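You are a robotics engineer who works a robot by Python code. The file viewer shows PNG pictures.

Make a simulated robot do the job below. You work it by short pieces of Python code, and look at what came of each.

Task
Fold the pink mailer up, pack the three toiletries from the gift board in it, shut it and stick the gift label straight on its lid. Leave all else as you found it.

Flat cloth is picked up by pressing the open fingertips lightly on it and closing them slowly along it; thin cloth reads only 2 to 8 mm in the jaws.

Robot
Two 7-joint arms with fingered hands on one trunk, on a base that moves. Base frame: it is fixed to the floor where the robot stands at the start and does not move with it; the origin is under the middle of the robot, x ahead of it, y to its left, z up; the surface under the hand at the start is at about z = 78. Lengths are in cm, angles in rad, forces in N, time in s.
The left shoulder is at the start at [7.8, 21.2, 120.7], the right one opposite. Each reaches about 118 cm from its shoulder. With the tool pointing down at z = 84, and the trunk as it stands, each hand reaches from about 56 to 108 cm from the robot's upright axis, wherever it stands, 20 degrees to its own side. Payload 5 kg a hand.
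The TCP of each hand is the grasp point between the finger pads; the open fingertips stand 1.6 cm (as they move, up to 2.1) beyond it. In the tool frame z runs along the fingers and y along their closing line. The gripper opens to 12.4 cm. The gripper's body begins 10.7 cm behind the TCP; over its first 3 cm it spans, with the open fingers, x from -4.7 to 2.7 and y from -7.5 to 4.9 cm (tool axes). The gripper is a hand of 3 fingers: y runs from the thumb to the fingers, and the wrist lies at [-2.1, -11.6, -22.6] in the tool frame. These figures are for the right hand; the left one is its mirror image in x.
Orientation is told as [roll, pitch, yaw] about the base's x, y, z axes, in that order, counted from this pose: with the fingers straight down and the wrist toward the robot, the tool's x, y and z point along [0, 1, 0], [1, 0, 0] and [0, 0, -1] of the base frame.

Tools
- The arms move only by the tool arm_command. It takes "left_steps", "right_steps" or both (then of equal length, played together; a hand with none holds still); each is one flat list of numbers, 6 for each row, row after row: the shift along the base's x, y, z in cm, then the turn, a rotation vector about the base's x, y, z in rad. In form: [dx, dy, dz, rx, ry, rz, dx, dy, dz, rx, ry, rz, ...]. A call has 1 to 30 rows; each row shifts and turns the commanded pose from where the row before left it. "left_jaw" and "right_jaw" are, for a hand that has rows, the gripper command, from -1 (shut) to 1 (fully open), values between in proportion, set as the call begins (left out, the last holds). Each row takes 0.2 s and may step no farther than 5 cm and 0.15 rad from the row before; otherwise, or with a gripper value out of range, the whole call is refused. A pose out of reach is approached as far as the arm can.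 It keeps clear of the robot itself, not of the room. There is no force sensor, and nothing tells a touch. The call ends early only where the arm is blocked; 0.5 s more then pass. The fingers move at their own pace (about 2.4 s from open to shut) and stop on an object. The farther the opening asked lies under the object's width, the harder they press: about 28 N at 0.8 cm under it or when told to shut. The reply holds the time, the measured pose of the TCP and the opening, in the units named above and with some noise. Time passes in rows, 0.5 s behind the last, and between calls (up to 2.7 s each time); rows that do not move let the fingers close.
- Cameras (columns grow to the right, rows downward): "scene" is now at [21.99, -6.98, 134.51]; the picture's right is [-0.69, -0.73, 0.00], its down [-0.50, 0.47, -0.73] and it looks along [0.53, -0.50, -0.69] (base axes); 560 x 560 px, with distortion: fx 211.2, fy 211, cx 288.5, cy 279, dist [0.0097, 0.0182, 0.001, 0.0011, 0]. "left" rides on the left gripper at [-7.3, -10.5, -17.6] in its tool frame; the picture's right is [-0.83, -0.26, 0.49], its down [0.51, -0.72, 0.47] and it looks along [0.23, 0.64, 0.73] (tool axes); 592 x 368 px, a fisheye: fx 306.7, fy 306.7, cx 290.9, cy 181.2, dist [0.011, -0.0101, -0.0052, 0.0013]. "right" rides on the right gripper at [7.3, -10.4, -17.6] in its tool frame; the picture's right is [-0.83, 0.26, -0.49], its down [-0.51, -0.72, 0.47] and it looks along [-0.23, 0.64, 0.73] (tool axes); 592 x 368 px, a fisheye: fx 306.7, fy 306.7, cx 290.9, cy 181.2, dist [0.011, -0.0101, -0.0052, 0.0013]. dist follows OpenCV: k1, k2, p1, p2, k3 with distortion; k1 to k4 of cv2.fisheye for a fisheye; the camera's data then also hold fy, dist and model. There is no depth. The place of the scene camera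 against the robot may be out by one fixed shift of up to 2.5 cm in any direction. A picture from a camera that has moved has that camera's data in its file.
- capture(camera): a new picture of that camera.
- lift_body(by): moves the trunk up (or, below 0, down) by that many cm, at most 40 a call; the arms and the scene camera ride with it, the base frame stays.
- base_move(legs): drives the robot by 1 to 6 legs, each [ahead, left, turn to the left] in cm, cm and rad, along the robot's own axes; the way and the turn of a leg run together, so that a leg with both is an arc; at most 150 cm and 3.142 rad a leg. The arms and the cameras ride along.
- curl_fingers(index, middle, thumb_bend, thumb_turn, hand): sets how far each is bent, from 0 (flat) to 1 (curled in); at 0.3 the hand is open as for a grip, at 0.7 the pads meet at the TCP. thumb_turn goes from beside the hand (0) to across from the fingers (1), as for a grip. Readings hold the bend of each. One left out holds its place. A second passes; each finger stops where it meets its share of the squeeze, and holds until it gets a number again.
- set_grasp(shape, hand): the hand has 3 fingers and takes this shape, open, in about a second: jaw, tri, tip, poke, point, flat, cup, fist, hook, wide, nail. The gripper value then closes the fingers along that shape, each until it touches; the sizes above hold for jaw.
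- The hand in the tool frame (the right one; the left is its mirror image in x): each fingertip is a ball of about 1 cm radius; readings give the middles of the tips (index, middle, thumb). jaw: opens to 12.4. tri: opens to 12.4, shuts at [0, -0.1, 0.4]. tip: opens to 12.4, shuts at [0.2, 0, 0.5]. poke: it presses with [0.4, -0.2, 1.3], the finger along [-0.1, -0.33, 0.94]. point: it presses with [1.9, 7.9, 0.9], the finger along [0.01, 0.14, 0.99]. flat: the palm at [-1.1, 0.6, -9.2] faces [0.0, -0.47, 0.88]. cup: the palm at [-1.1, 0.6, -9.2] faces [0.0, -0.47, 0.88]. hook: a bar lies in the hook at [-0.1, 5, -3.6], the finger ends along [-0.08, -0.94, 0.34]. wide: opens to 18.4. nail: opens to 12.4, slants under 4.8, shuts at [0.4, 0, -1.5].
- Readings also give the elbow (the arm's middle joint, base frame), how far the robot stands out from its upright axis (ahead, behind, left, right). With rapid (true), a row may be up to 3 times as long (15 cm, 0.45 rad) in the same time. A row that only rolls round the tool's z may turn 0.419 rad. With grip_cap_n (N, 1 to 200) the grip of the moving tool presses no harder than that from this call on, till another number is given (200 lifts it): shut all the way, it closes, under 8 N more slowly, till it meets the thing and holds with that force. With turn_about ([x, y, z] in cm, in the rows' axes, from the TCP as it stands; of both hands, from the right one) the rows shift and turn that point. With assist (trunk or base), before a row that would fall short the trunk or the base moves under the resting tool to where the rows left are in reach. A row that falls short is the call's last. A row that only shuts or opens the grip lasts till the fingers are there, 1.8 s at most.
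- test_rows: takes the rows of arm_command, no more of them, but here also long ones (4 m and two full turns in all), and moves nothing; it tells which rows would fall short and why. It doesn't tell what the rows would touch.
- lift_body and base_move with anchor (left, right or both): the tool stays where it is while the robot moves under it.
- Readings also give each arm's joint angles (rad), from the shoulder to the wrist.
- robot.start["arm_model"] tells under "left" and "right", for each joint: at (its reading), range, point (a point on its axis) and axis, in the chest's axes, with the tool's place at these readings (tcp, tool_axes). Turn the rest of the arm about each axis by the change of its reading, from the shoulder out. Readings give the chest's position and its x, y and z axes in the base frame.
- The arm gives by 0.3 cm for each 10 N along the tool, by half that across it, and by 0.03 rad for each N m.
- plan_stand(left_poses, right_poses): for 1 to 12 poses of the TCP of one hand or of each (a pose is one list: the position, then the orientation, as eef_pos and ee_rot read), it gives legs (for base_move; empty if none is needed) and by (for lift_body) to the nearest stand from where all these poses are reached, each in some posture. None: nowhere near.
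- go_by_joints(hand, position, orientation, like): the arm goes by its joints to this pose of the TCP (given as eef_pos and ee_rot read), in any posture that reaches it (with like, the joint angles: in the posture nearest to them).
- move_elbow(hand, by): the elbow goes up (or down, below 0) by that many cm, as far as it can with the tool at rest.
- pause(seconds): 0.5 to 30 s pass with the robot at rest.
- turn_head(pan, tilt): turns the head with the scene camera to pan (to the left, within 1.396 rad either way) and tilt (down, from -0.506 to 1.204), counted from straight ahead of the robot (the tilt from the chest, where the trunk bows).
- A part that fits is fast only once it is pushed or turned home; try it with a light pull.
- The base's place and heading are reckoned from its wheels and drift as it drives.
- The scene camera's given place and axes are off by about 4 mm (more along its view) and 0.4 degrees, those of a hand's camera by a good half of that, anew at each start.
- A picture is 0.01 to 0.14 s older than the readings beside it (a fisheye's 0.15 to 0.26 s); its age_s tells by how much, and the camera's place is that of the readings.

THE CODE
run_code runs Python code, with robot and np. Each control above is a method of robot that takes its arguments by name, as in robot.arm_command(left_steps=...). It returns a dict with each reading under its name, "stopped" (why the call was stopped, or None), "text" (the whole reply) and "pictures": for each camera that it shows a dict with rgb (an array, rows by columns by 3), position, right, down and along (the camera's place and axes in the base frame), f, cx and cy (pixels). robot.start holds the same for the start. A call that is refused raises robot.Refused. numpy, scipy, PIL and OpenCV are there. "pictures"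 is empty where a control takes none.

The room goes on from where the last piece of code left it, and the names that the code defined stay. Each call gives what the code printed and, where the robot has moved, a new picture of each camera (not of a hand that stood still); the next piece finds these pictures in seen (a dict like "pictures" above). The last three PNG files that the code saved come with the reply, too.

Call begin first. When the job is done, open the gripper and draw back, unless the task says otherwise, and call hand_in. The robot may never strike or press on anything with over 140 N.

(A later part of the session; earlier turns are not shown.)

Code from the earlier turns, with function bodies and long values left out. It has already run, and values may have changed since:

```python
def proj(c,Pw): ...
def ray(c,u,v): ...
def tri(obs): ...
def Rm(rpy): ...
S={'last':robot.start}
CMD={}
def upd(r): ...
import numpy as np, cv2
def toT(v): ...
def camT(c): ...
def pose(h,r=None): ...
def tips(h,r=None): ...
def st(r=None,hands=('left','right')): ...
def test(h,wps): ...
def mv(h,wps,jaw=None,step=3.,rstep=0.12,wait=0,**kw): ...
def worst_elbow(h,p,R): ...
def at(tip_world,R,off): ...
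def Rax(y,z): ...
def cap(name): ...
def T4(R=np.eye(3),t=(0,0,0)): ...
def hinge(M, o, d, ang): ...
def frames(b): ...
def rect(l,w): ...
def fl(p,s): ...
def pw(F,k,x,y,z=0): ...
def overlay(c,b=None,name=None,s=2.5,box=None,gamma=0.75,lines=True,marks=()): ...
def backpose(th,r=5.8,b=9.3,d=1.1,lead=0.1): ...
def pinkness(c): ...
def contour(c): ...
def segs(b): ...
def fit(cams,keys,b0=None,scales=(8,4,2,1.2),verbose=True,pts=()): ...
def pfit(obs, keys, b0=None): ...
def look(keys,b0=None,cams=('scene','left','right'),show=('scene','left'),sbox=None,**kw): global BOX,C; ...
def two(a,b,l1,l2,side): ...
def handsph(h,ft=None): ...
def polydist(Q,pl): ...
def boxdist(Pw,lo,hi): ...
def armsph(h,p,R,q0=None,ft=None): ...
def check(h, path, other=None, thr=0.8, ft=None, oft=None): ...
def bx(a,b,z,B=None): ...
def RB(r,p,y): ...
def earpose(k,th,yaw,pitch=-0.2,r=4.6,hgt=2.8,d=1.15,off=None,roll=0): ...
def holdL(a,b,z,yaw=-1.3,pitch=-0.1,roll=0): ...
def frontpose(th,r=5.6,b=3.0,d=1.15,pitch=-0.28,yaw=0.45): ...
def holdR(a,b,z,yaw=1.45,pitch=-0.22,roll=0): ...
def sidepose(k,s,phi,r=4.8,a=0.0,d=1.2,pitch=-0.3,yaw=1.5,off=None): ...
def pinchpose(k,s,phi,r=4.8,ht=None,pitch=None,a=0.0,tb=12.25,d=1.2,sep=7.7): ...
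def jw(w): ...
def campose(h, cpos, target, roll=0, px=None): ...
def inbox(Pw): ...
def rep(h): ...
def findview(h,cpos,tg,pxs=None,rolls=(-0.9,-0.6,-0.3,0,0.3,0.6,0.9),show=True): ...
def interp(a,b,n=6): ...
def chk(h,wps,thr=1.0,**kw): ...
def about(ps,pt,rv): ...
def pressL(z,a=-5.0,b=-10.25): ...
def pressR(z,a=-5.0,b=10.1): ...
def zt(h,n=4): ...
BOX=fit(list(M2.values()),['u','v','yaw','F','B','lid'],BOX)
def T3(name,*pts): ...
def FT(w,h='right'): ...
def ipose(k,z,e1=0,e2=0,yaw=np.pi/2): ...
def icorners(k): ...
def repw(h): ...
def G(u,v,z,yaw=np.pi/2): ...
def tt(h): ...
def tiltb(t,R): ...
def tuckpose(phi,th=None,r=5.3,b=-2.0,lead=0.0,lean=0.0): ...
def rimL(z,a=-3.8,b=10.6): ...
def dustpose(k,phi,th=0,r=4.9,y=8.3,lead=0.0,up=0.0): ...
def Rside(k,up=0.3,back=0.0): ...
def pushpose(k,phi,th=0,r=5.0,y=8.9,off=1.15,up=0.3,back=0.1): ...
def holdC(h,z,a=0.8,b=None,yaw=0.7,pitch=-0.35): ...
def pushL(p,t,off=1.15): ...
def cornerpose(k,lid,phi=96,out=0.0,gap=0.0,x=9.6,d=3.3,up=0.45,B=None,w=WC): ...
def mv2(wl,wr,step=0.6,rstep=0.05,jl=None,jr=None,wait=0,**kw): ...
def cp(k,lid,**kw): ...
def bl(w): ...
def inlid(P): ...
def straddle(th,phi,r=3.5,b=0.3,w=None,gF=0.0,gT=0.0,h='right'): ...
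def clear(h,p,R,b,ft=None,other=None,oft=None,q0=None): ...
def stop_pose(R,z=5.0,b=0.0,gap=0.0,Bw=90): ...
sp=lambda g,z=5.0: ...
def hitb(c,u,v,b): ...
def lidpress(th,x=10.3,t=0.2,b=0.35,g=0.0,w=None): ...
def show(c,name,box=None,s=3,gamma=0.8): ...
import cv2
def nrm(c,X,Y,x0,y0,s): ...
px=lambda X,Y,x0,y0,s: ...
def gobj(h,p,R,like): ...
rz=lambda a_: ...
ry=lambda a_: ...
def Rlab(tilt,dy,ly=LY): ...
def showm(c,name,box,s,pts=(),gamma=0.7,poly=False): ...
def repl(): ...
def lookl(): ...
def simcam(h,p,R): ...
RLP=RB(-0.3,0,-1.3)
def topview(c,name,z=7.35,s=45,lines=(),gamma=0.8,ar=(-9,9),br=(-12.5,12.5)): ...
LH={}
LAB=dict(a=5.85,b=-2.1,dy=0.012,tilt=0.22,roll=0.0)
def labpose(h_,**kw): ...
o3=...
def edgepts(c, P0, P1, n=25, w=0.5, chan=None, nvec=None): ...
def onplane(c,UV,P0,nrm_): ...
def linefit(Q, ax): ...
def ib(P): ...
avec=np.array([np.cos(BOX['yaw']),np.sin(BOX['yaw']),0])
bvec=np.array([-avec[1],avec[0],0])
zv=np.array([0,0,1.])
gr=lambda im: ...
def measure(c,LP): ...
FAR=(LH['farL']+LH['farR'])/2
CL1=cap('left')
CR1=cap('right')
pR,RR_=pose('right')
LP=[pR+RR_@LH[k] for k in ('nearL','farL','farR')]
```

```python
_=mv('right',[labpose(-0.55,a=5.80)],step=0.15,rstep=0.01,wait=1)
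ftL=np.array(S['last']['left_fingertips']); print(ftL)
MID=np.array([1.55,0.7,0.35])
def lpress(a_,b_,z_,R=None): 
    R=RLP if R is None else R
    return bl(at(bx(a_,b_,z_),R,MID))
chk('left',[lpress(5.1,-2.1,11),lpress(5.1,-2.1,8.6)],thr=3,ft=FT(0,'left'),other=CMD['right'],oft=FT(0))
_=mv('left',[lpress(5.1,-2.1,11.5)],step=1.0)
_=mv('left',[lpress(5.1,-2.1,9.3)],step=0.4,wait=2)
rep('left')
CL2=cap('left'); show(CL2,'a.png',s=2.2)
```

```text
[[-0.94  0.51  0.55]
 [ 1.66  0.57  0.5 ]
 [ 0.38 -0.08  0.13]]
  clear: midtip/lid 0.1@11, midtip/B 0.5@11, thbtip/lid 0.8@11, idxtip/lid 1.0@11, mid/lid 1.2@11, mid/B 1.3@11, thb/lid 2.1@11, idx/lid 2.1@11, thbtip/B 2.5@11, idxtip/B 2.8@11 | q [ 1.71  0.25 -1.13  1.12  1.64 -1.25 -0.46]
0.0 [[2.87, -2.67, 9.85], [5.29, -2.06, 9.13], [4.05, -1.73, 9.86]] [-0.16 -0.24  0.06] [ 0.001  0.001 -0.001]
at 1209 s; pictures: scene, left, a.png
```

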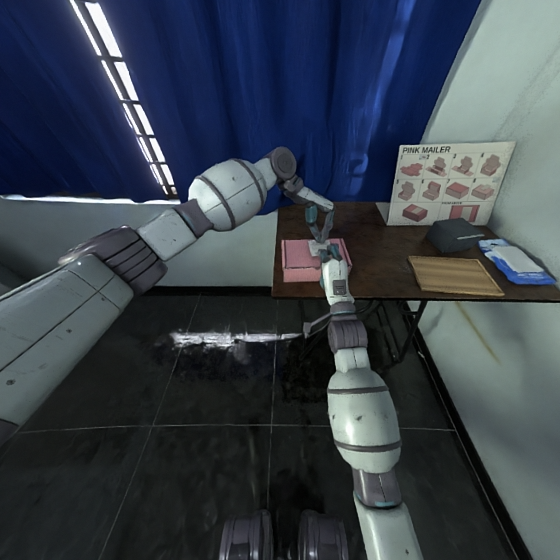

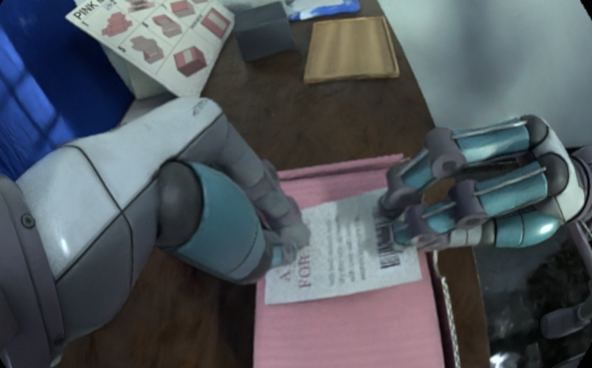

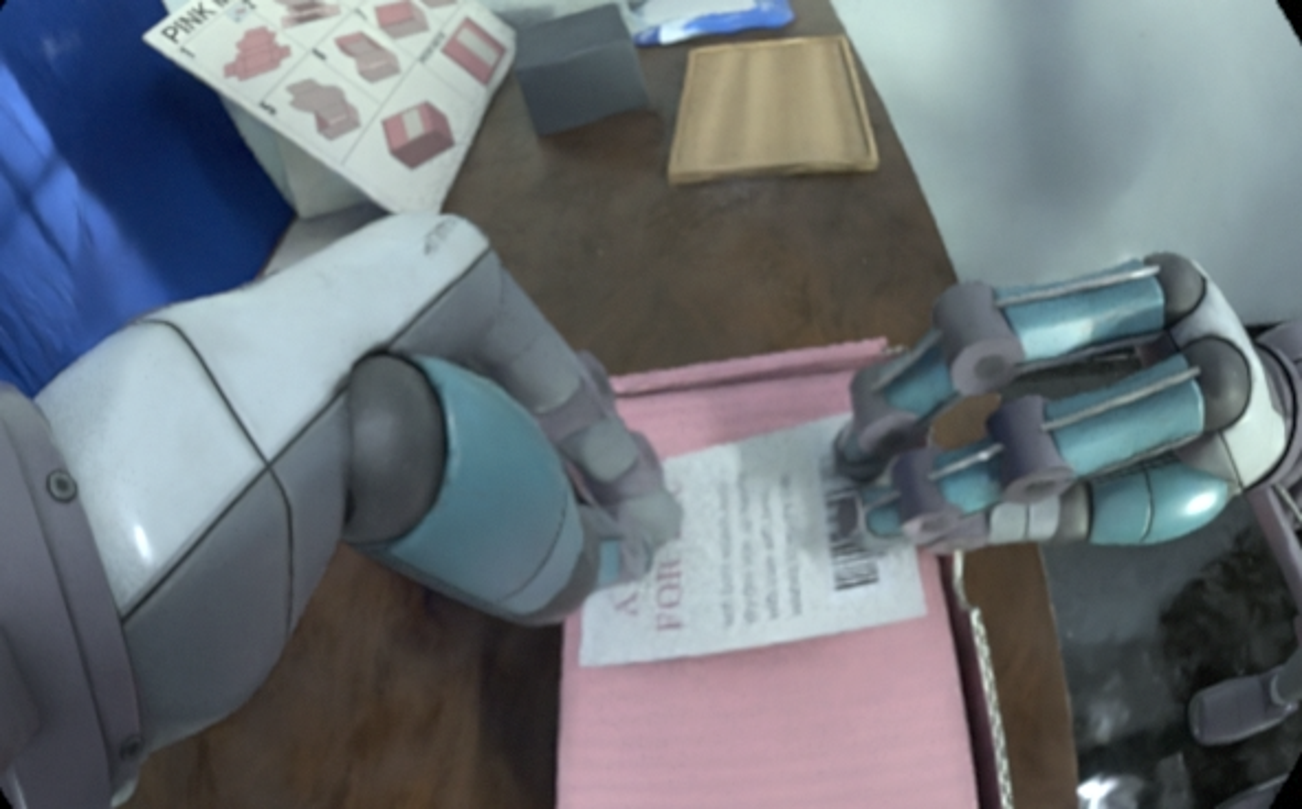

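```python
for z_ in (8.8,8.5,8.25,8.0):
    _=mv('left',[lpress(4.95,-2.1,z_)],step=0.15,wait=2)
    print(z_,end=' '); rep('left')
    if (pose('left')[0]-CMD['left'][0])[2]>0.35: break
rep('right')
CL2=cap('left'); CR2=cap('right'); showm(CL2,'a.png',(230,140,480,330),5,gamma=0.9); showm(CR2,'b.png',(190,190,350,330),7,gamma=0.6)
```

```text
8.8 0.0 [[2.65, -2.59, 9.49], [4.94, -2.05, 8.77], [3.63, -1.48, 9.5]] [-0.23 -0.16  0.2 ] [-0.002 -0.003  0.003]
8.5 0.0 [[3.03, -2.49, 9.45], [5.05, -2.06, 8.72], [3.73, -1.49, 9.44]] [-0.13 -0.17  0.44] [-0.002 -0.008  0.001]
0.0 [[-4.17, -1.01, 10.77], [-4.15, -3.43, 10.86], [-4.65, -2.04, 9.26]] [-0.07  0.08  0.23] [-0.002  0.001  0.001]
at 1215 s; pictures: scene, left, a.png, b.png
```

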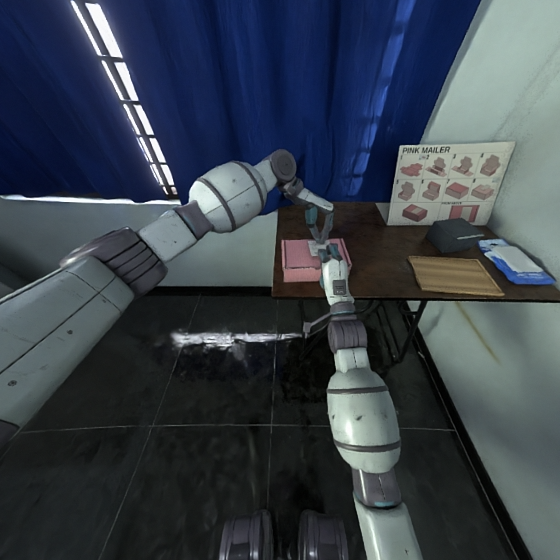

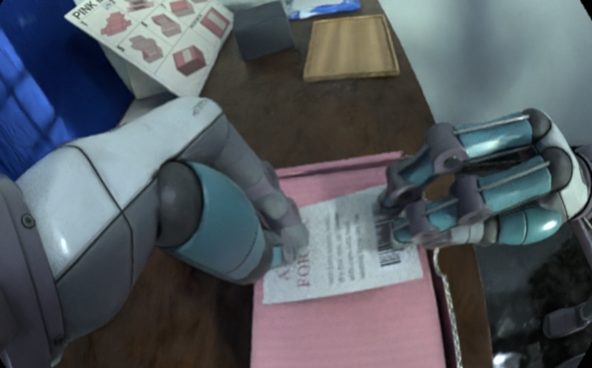

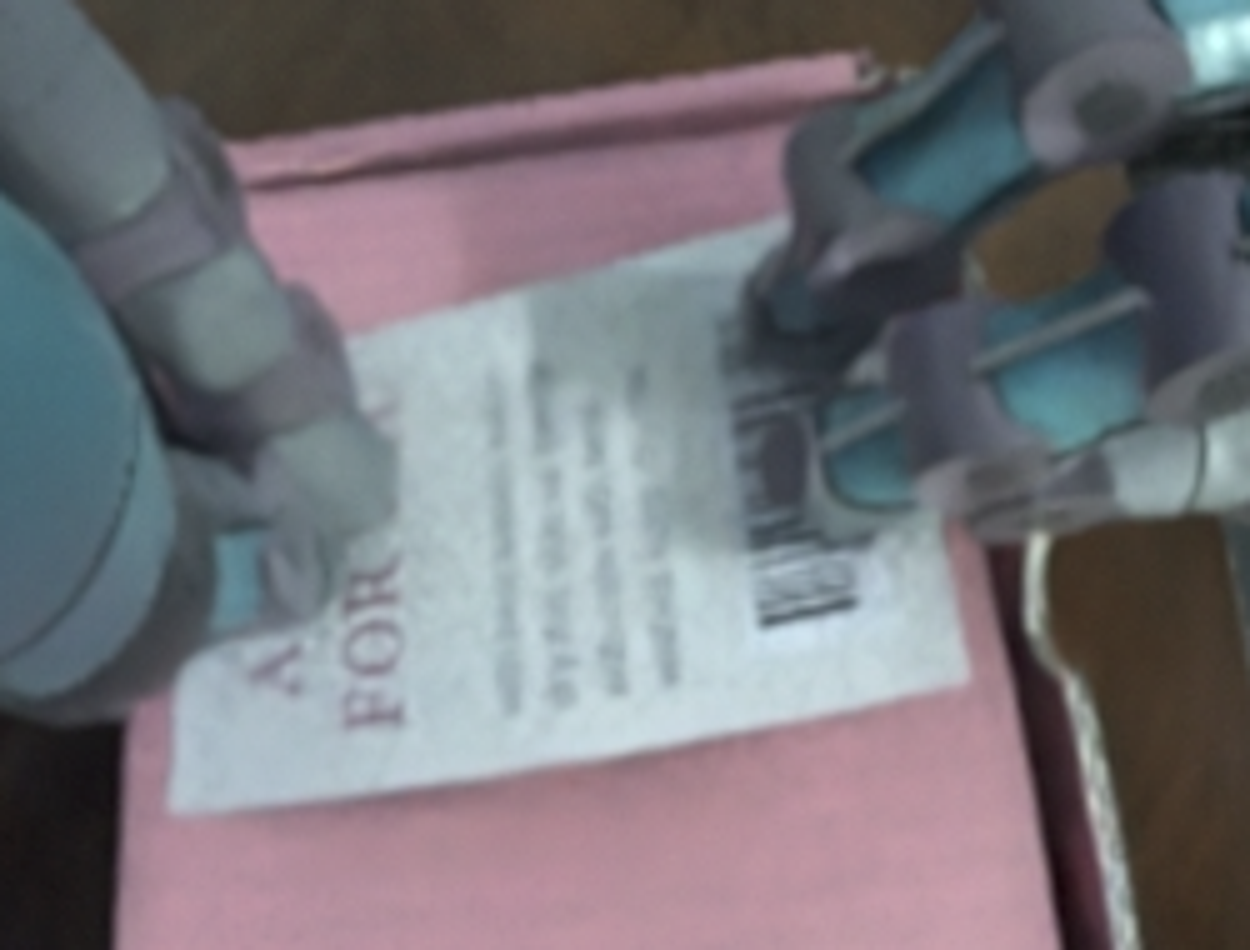

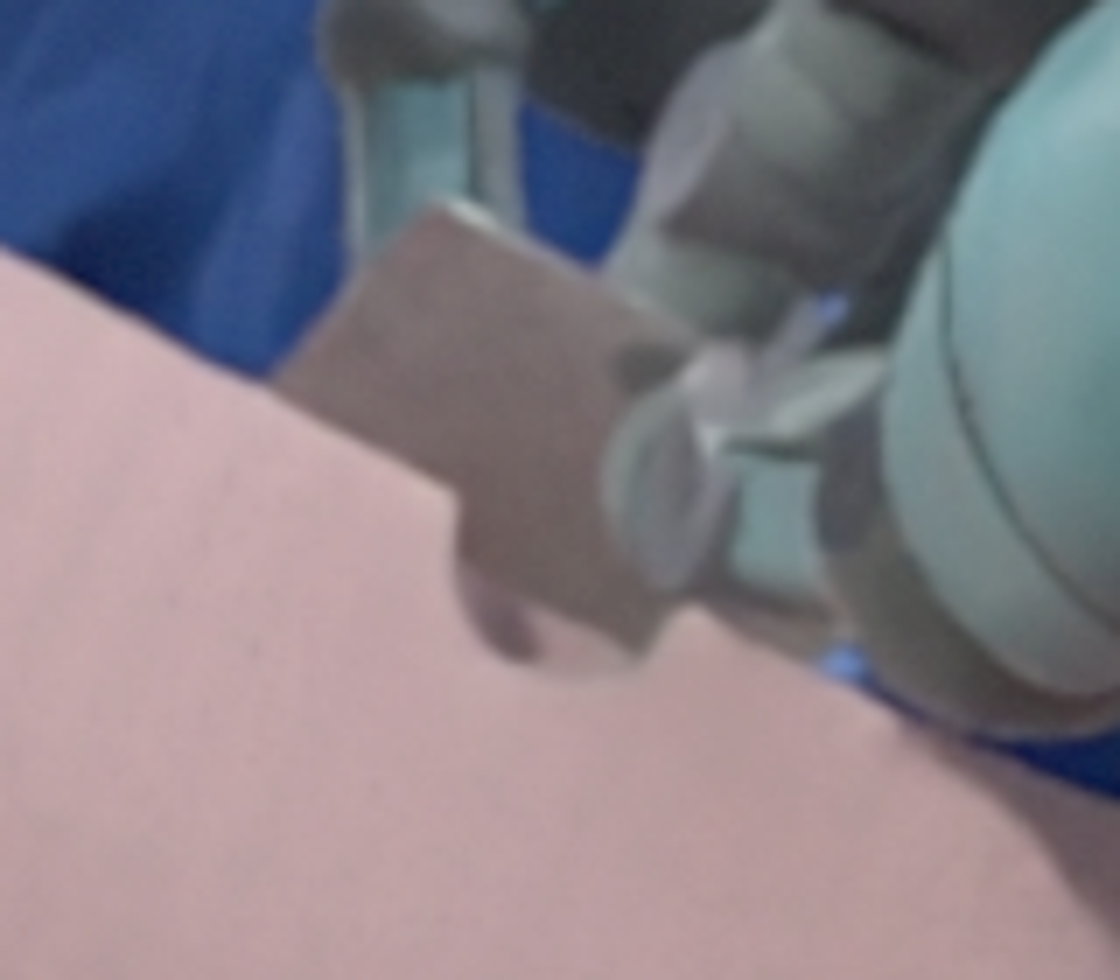

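```python
print(S['last']['right_bend'])
_=upd(robot.curl_fingers(index=0.58,middle=0.58,hand='right'))
rep('right'); print(S['last']['right_bend'])
pR,RR_=CMD['right']
_=mv('right',[(pR-avec*1.2+zv*0.1,RR_),(pR-avec*3.5+zv*0.4,RR_)],step=0.25,wait=3)
rep('right'); rep('left')
CL2=cap('left'); CR2=cap('right'); showm(CL2,'a.png',(230,140,520,330),4.5,gamma=0.9); showm(CR2,'b.png',(190,170,350,330),6,gamma=0.6)
```

```text
[0.71, 0.71, 0.7, 1.0]
1.56 [[-3.64, -1.1, 11.96], [-3.84, -3.46, 12.53], [-4.65, -2.04, 9.26]] [-0.07  0.08  0.23] [-0.002  0.001  0.001]
[0.61, 0.6, 0.72, 1.0]
2.41 [[-7.1, -1.11, 13.4], [-7.05, -3.45, 13.51], [-8.06, -1.96, 9.65]] [0.03 0.16 0.22] [-0.002  0.001  0.001]
0.0 [[2.5, -2.41, 9.56], [5.3, -2.05, 8.61], [3.86, -1.86, 9.37]] [-0.09 -0.21  0.31] [-0.003 -0.005  0.   ]
at 1221 s; pictures: scene, right, a.png, b.png
```

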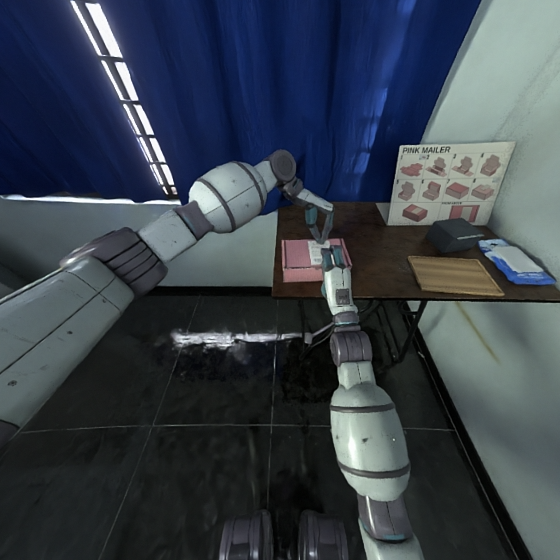

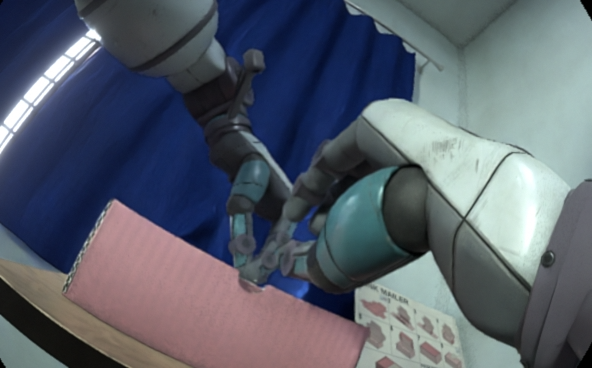

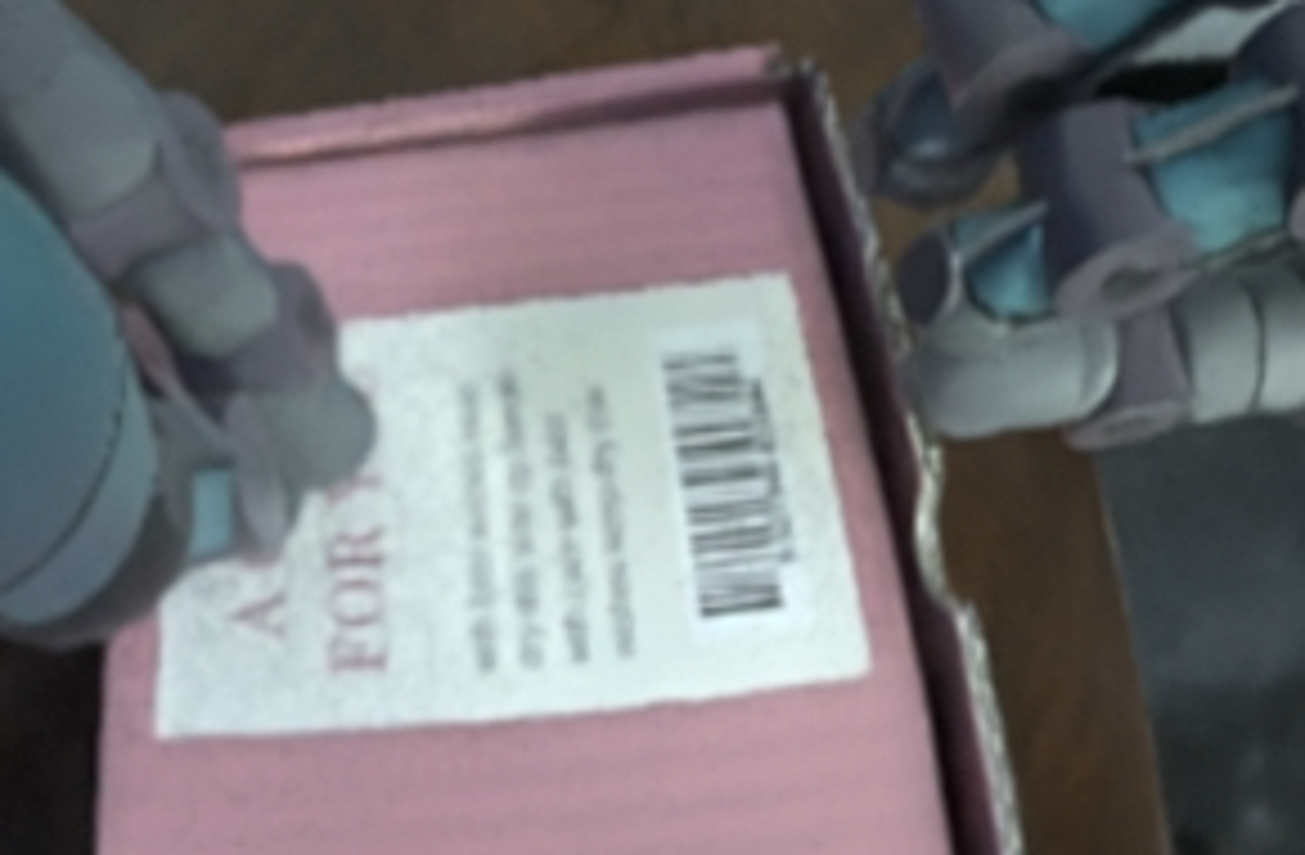

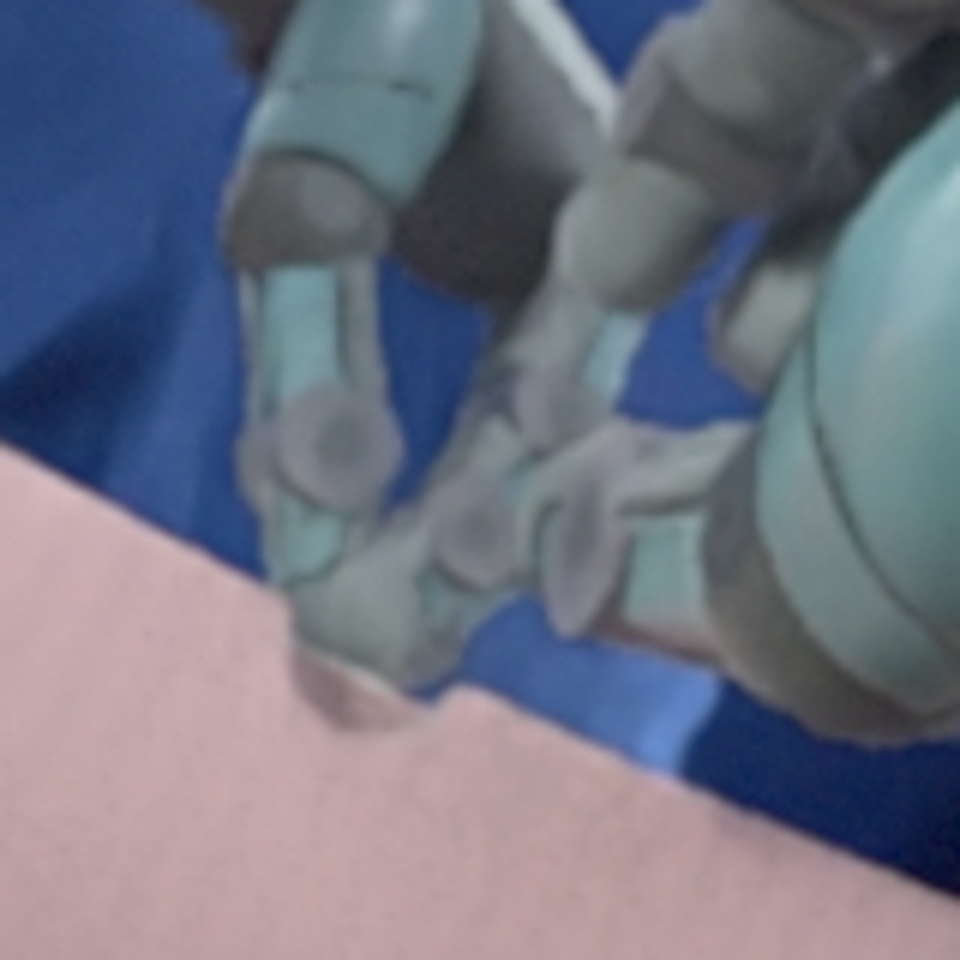

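```python
pR,RR_=CMD['right']
_=mv('right',[(pR-avec*4+zv*3,RR_),(pR-avec*4+zv*9-bvec*14,Rlab(0.5,0,0.1))],step=1.2,rstep=0.04)
print(S['last']['right_joint angles'],np.round(toT(S['last']['right_elbow'])))
zs=lambda a_: 8.85+(a_-5)*0.045   # commanded height at first touch
def tap(a_,b_,over=0.35,last=None):
    wp=[]
    if last is not None: wp.append(lpress(last[0],last[1],zs(last[0])+0.7))
    wp+=[lpress(a_,b_,zs(a_)+0.7)]
    _=mv('left',wp,step=0.8)
    _=mv('left',[lpress(a_,b_,zs(a_)-over)],step=0.3,wait=2)
    e_=(pose('left')[0]-CMD['left'][0])[2]
    print((a_,b_),'err',round(e_,2),'mid',inbox(tips('left')[1]).tolist(),_['stopped'])
    return (a_,b_)
last=(4.95,-2.1)
for a_ in (3.5,2.1,0.7,-0.7,-2.1,-3.5,-4.9):
    last=tap(a_,-2.1,last=last)
CL2=cap('left'); show(CL2,'a.png',s=2.2)
```

```text
[0.354, 0.34, 0.099, 2.356, 0.197, -0.468, 0.187] [-16. -26.  76.]
(3.5, -2.1) err 0.43 mid [3.4, -2.17, 8.54] None
(2.1, -2.1) err 0.49 mid [2.26, -2.33, 8.58] None
(0.7, -2.1) err 0.48 mid [0.79, -2.45, 8.48] None
(-0.7, -2.1) err 0.64 mid [-0.44, -2.34, 8.6] None
(-2.1, -2.1) err 0.61 mid [-1.95, -2.35, 8.47] None
(-3.5, -2.1) err 0.58 mid [-3.25, -2.21, 8.45] None
(-4.9, -2.1) err 0.6 mid [-4.81, -2.43, 8.39] None
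at 1251 s; pictures: scene, right, left, a.png
```

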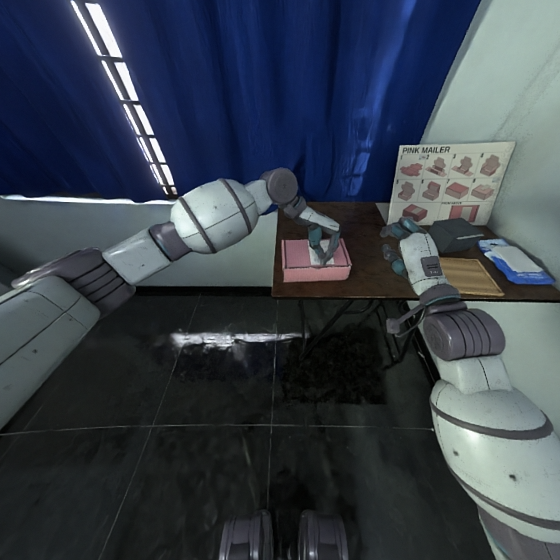

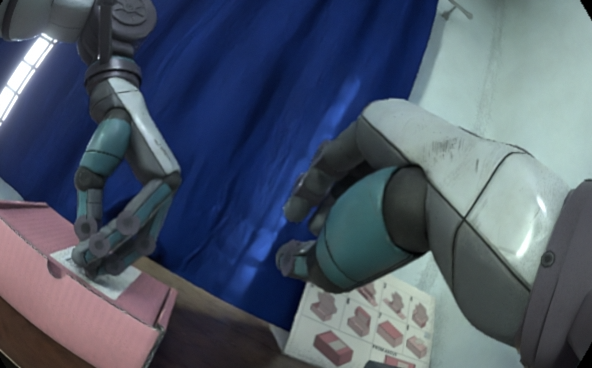

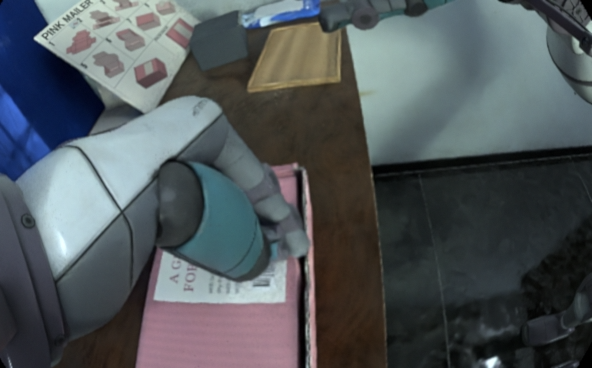

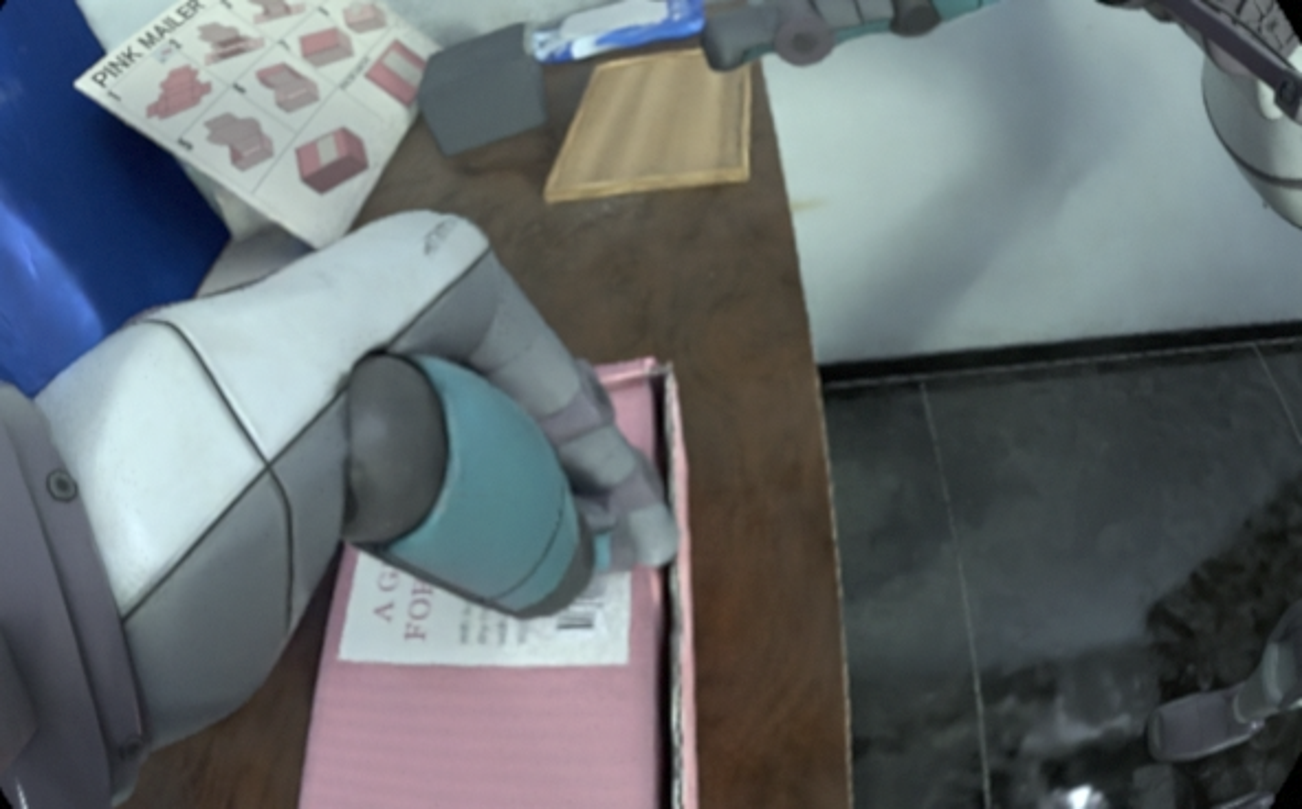

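```python
zs=lambda a_: 8.87+(a_-5)*0.028
for a_ in (-4.95,-3.5,-2.1,-0.7,0.7,2.1,3.6,5.1):
    last=tap(a_,-4.75,last=last)
for a_ in (5.1,3.6,2.1,0.7,-0.7,-2.1,-3.5,-4.95):
    last=tap(a_,0.95,last=last)
_=mv('left',[lpress(last[0],last[1],11),(bx(10,0,15),RLP)],step=1.2,wait=4)
CL3=cap('left')
show(CL3,'a.png',s=2.2)
_=topview(CL3,'b.png',z=7.3,lines=[[(5.9,1.75),(5.9,-5.95),(-5.6,-5.95),(-5.6,1.75),(5.9,1.75)]])
measure(CL3,[bx(-5.6,1.78,7.1),bx(5.95,1.78,7.4),bx(5.95,-5.95,7.4)])
```

```text
(-4.95, -4.75) err 0.41 mid [-4.95, -5.08, 8.26] None
(-3.5, -4.75) err 0.36 mid [-3.24, -5.1, 8.38] None
(-2.1, -4.75) err 0.53 mid [-1.97, -5.19, 8.5] None
(-0.7, -4.75) err 0.46 mid [-0.52, -5.03, 8.41] None
(0.7, -4.75) err 0.59 mid [0.8, -5.14, 8.58] None
(2.1, -4.75) err 0.47 mid [2.19, -5.05, 8.51] None
(3.6, -4.75) err 0.54 mid [3.73, -5.15, 8.56] None
(5.1, -4.75) err 0.47 mid [5.26, -5.19, 8.67] None
(5.1, 0.95) err 0.48 mid [5.1, 0.46, 8.58] None
(3.6, 0.95) err 0.54 mid [3.81, 0.63, 8.57] None
(2.1, 0.95) err 0.5 mid [2.42, 0.49, 8.62] None
(0.7, 0.95) err 0.55 mid [0.9, 0.66, 8.58] None
(-0.7, 0.95) err 0.55 mid [-0.32, 0.48, 8.51] None
(-2.1, 0.95) err 0.46 mid [-1.89, 0.6, 8.38] None
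(-3.5, 0.95) err 0.49 mid [-3.3, 0.75, 8.36] None
(-4.95, 0.95) err 0.52 mid [-4.68, 0.53, 8.38] None
lid back  (array([0.   , 6.689]), 0.018)
label far (array([0.006, 5.748]), 0.014)
label left (array([-0.013,  1.718]), 0.014)
label right (array([-0.018, -5.967]), 0.027)
at 1311 s; pictures: scene, left, a.png, b.png
```

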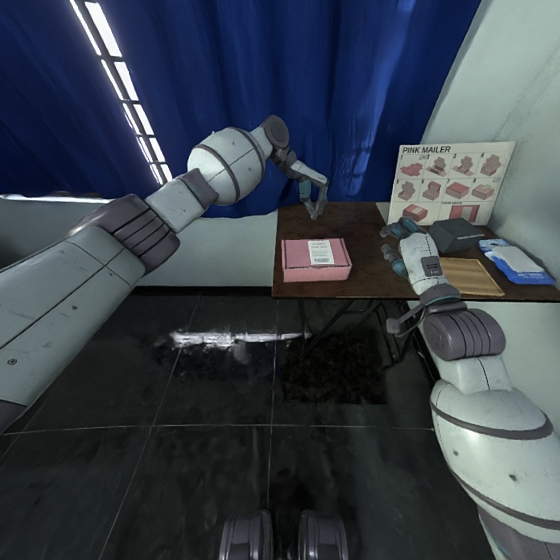

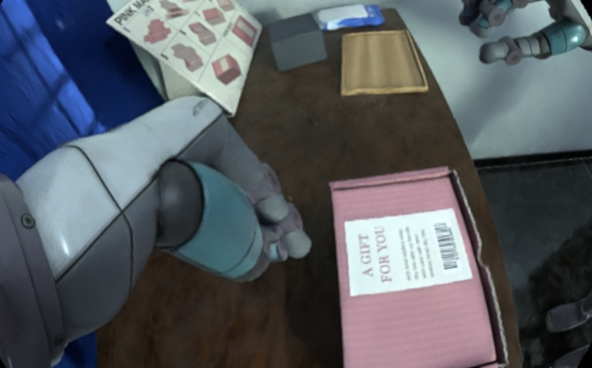

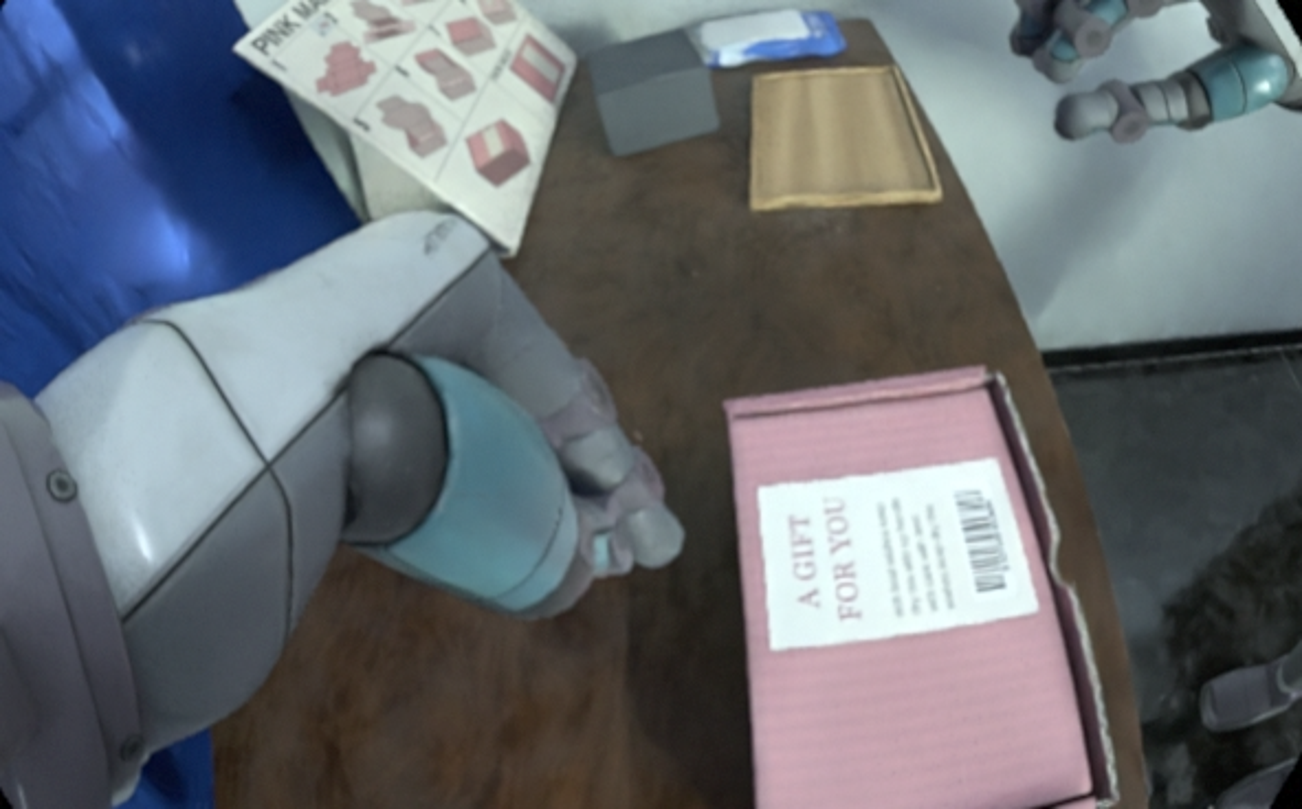

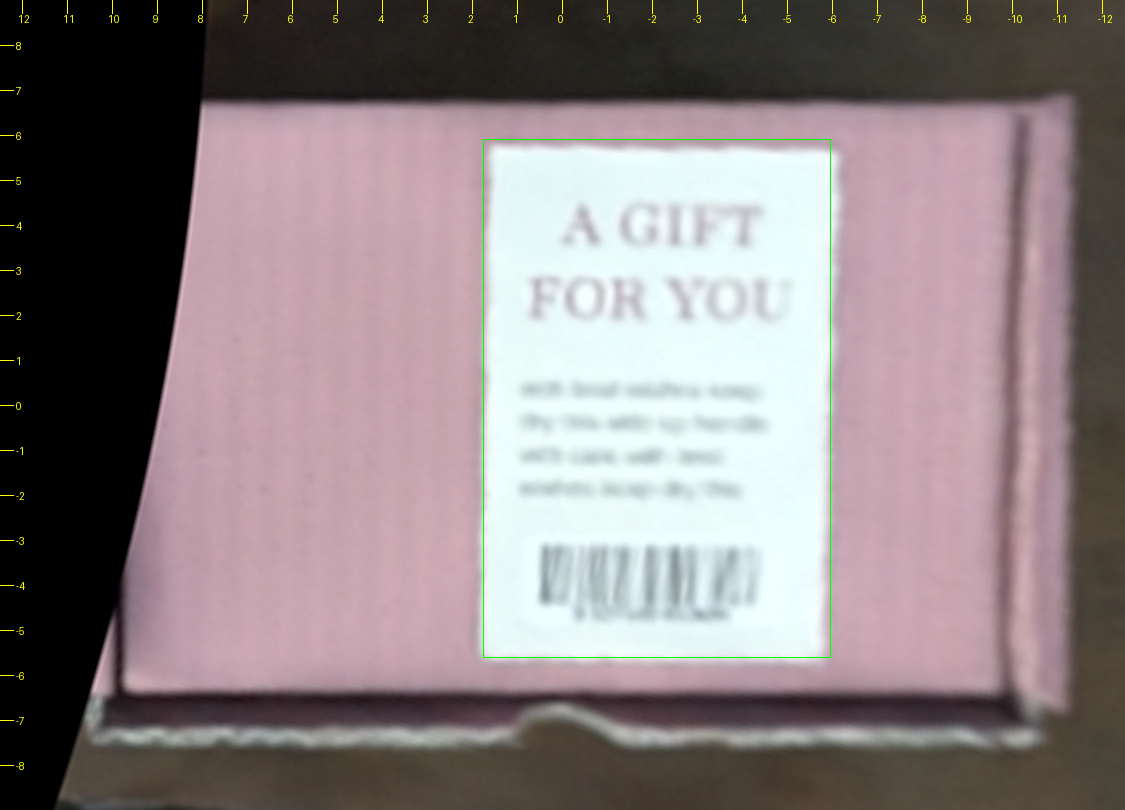

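```python
def labrel(c):
    k1=linefit(ib(onplane(c,edgepts(c,bx(5.5,1.72,7.4),bx(-5.4,1.72,7.15),w=1.0,nvec=bvec,chan=gr),bx(0,0,7.3),zv)),1)
    k2=linefit(ib(onplane(c,edgepts(c,bx(5.5,-11.3,7.45),bx(-5.4,-11.3,7.45),w=0.9,nvec=bvec,chan=lambda im:im[...,0]),bx(0,0,7.45),zv)),1)
    k3=linefit(ib(onplane(c,edgepts(c,bx(6.7,5,7.4),bx(6.7,-9,7.4),w=0.5,nvec=avec,chan=lambda im:im[...,0]),bx(0,0,7.4),zv)),0)
    k4=linefit(ib(onplane(c,edgepts(c,bx(5.75,1.5,7.4),bx(5.75,-5.7,7.4),w=0.45,nvec=avec,chan=gr),bx(0,0,7.4),zv)),0)
    print('label left',k1,'box right',k2,'diff',round(k1[0][1]-k2[0][1],3),'| lid back',k3,'label far',k4)
labrel(CL3)
_=mv('left',[lpress(0.1,-1.5,11.5)],step=1.5)
_=mv('left',[lpress(0.1,-1.5,zs(0.1)+0.6)],step=0.6)
_=mv('left',[lpress(0.1,-1.5,zs(0.1)-0.02)],step=0.2,wait=2); rep('left')
_=mv('left',[lpress(0.1,-2.3,zs(0.1)-0.02)],step=0.12,wait=2); rep('left')
_=mv('left',[lpress(0.1,-2.3,zs(0.1)+0.8)],step=0.3)
_=mv('left',[lpress(0.1,-2.3,11.5),(bx(10,0,15),RLP)],step=1.2,wait=4)
CL4=cap('left'); labrel(CL4)
_=topview(CL4,'b.png',z=7.3,lines=[[(5.9,1.75),(5.9,-5.95),(-5.6,-5.95),(-5.6,1.75),(5.9,1.75)]])
```

```text
label left (array([-0.02 ,  1.733]), 0.013) box right (array([-7.0000e-03, -1.1125e+01]), 0.013) diff 12.858 | lid back (array([1.000e-03, 6.688e+00]), 0.014) label far (array([0.012, 5.739]), 0.021)
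0.0 [[-2.01, -0.99, 9.85], [0.44, -1.88, 8.57], [-0.49, -1.46, 9.71]] [-0.03 -0.11  0.29] [ 0.001 -0.001  0.001]
0.0 [[-2.0, -1.64, 9.85], [0.63, -2.49, 8.59], [-0.47, -2.11, 9.71]] [-0.02  0.04  0.29] [ 0.001 -0.001  0.001]
label left (array([-0.018,  1.811]), 0.014) box right (array([-2.0000e-03, -1.0979e+01]), 0.014) diff 12.79 | lid back (array([1.00e-03, 6.73e+00]), 0.013) label far (array([5.000e-03, 5.778e+00]), 0.016)
at 1326 s; pictures: scene, b.png
```

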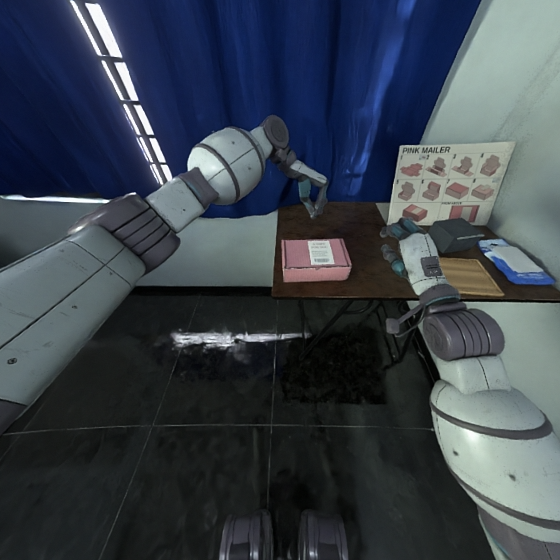

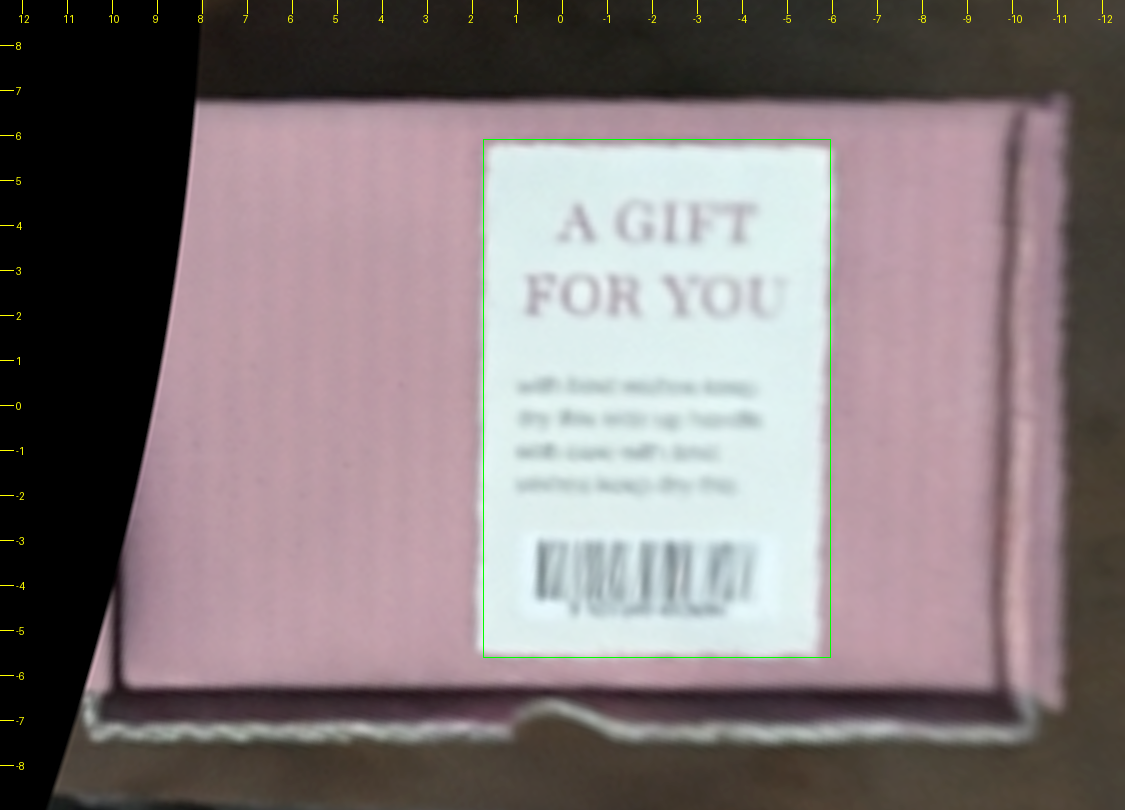

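```python
st()
wl=[(bx(4,12,20),RB(-0.45,-0.15,-1.0)),(np.array([46,24,100.]),RB(-0.5,-0.3,-0.7))]
chk('left',wl,thr=4,ft=FT(0,'left'),other=CMD['right'],oft=FT(2.4))
test('left',wl)
_=mv('left',wl,step=2.5,rstep=0.08)
_=mv('left',[wl[-1]],jaw=1,wait=3,grip_cap_n=200)
wr=[(np.array([45,-22,102.]),Rm([0.1,-0.75,0.25]))]
test('right',wr); print(worst_elbow('right',*wr[0]))
chk('right',wr,thr=4,ft=FT(12.4))
```

```text
left p [67.87  2.08 93.32] rpy [-2.990e-01  1.000e-03 -1.254e+00] w 0.0 err [-0.21 -0.03  0.22] [ 0.001 -0.001  0.001] 
   q [1.813, 0.175, -1.091, 0.871, 1.689, -1.344, -0.579] el [ 34.  38. 110.] bend [0.73, 0.67, 0.71, 1.0] 
   tips [[67.03, 2.22, 93.44], [69.46, 1.41, 92.23], [68.51, 1.81, 93.28]]
right p [ 47.04 -14.83  97.64] rpy [-0.016 -1.072  0.108] w 2.41 err [0.42 0.09 0.14] [-0.007 -0.002 -0.006] 
   q [0.351, 0.339, 0.099, 2.354, 0.195, -0.464, 0.187] el [-16. -26.  76.] bend [0.57, 0.57, 0.73, 1.0] 
   tips [[48.78, -13.91, 100.0], [49.0, -16.24, 100.13], [46.89, -14.94, 96.68]]
  clear:  | q [ 1.35  1.07 -0.82  2.05  1.67 -0.78  0.15]
every row is in reach
left fingertips at the last pose, as now bent (base frame): [[49.5, 11.5, 100.4], [52.1, 11.1, 99.2], [51.1, 11.6, 100.2]]
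every row is in reach
right fingertips at the last pose, as now bent (base frame): [[40.8, -31.7, 103.9], [40.8, -34.1, 103.8], [37.8, -32.5, 101.4]]
(np.float64(-57.3), np.float64(43.1))
  clear:  | q [ 0.33  0.92  0.28  2.33  0.85 -0.64  0.31]
at 1339 s; pictures: scene, left
```

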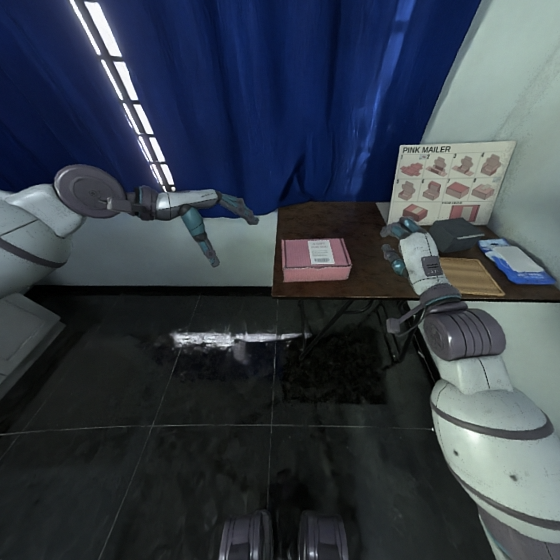

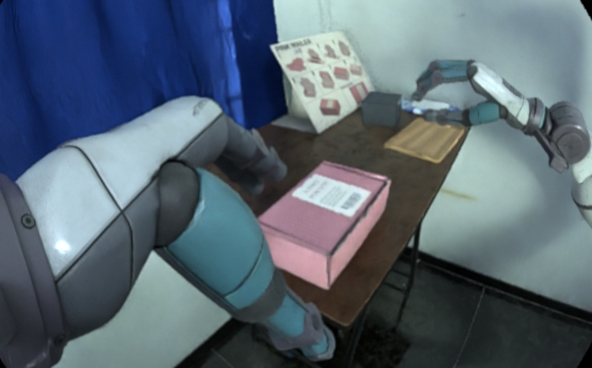

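```python
_=mv('right',wr,step=2.0,rstep=0.06)
_=mv('right',wr,jaw=1,wait=3,grip_cap_n=200)
_=upd(robot.pause(seconds=15))
st()
CRf=cap('right'); CLf=cap('left'); CSf=cap('scene')
showm(CSf,'a.png',(260,130,560,320),4.5,gamma=0.8)
showm(CLf,'b.png',(240,20,490,310),4,gamma=0.9)
showm(CRf,'c.png',(0,120,400,368),3.2,gamma=0.7)
# places of the other things: marks from the first views
for nm_,P_ in [('dispenser corner',(65.4,-48.5,78)),('board far-left',(62.2,-36,79.1)),('card corner',(82.6,-33.5,78))]:
    print(nm_,np.round(proj(CLf,np.array(P_)),1),np.round(proj(CSf,np.array(P_)),1))
```

```text
left p [ 46.01  23.87 100.06] rpy [-0.503 -0.298 -0.655] w 11.73 err [ 0.01 -0.13  0.06] [-0.001  0.003 -0.001] 
   q [1.368, 1.079, -0.836, 2.053, 1.674, -0.777, 0.159] el [  9.  74. 106.] bend [0.31, 0.3, 0.33, 0.97] 
   tips [[50.87, 18.98, 102.24], [52.48, 20.35, 100.96], [40.45, 28.04, 97.82]]
right p [ 45.22 -21.82 102.06] rpy [ 0.092 -0.754  0.256] w 11.9 err [0.22 0.18 0.06] [-0.005 -0.005  0.001] 
   q [0.333, 0.93, 0.278, 2.327, 0.84, -0.637, 0.316] el [-14. -48.  93.] bend [0.3, 0.3, 0.33, 0.97] 
   tips [[50.23, -19.61, 106.61], [51.14, -21.88, 106.52], [40.26, -23.09, 97.0]]
dispenser corner [394.7 127.3] [443.2 252.5]
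board far-left [389.1 141.5] [414.4 256.2]
card corner [321.6 134.3] [388.9 226.4]
at 1362 s; pictures: scene, right, a.png, b.png, c.png
```

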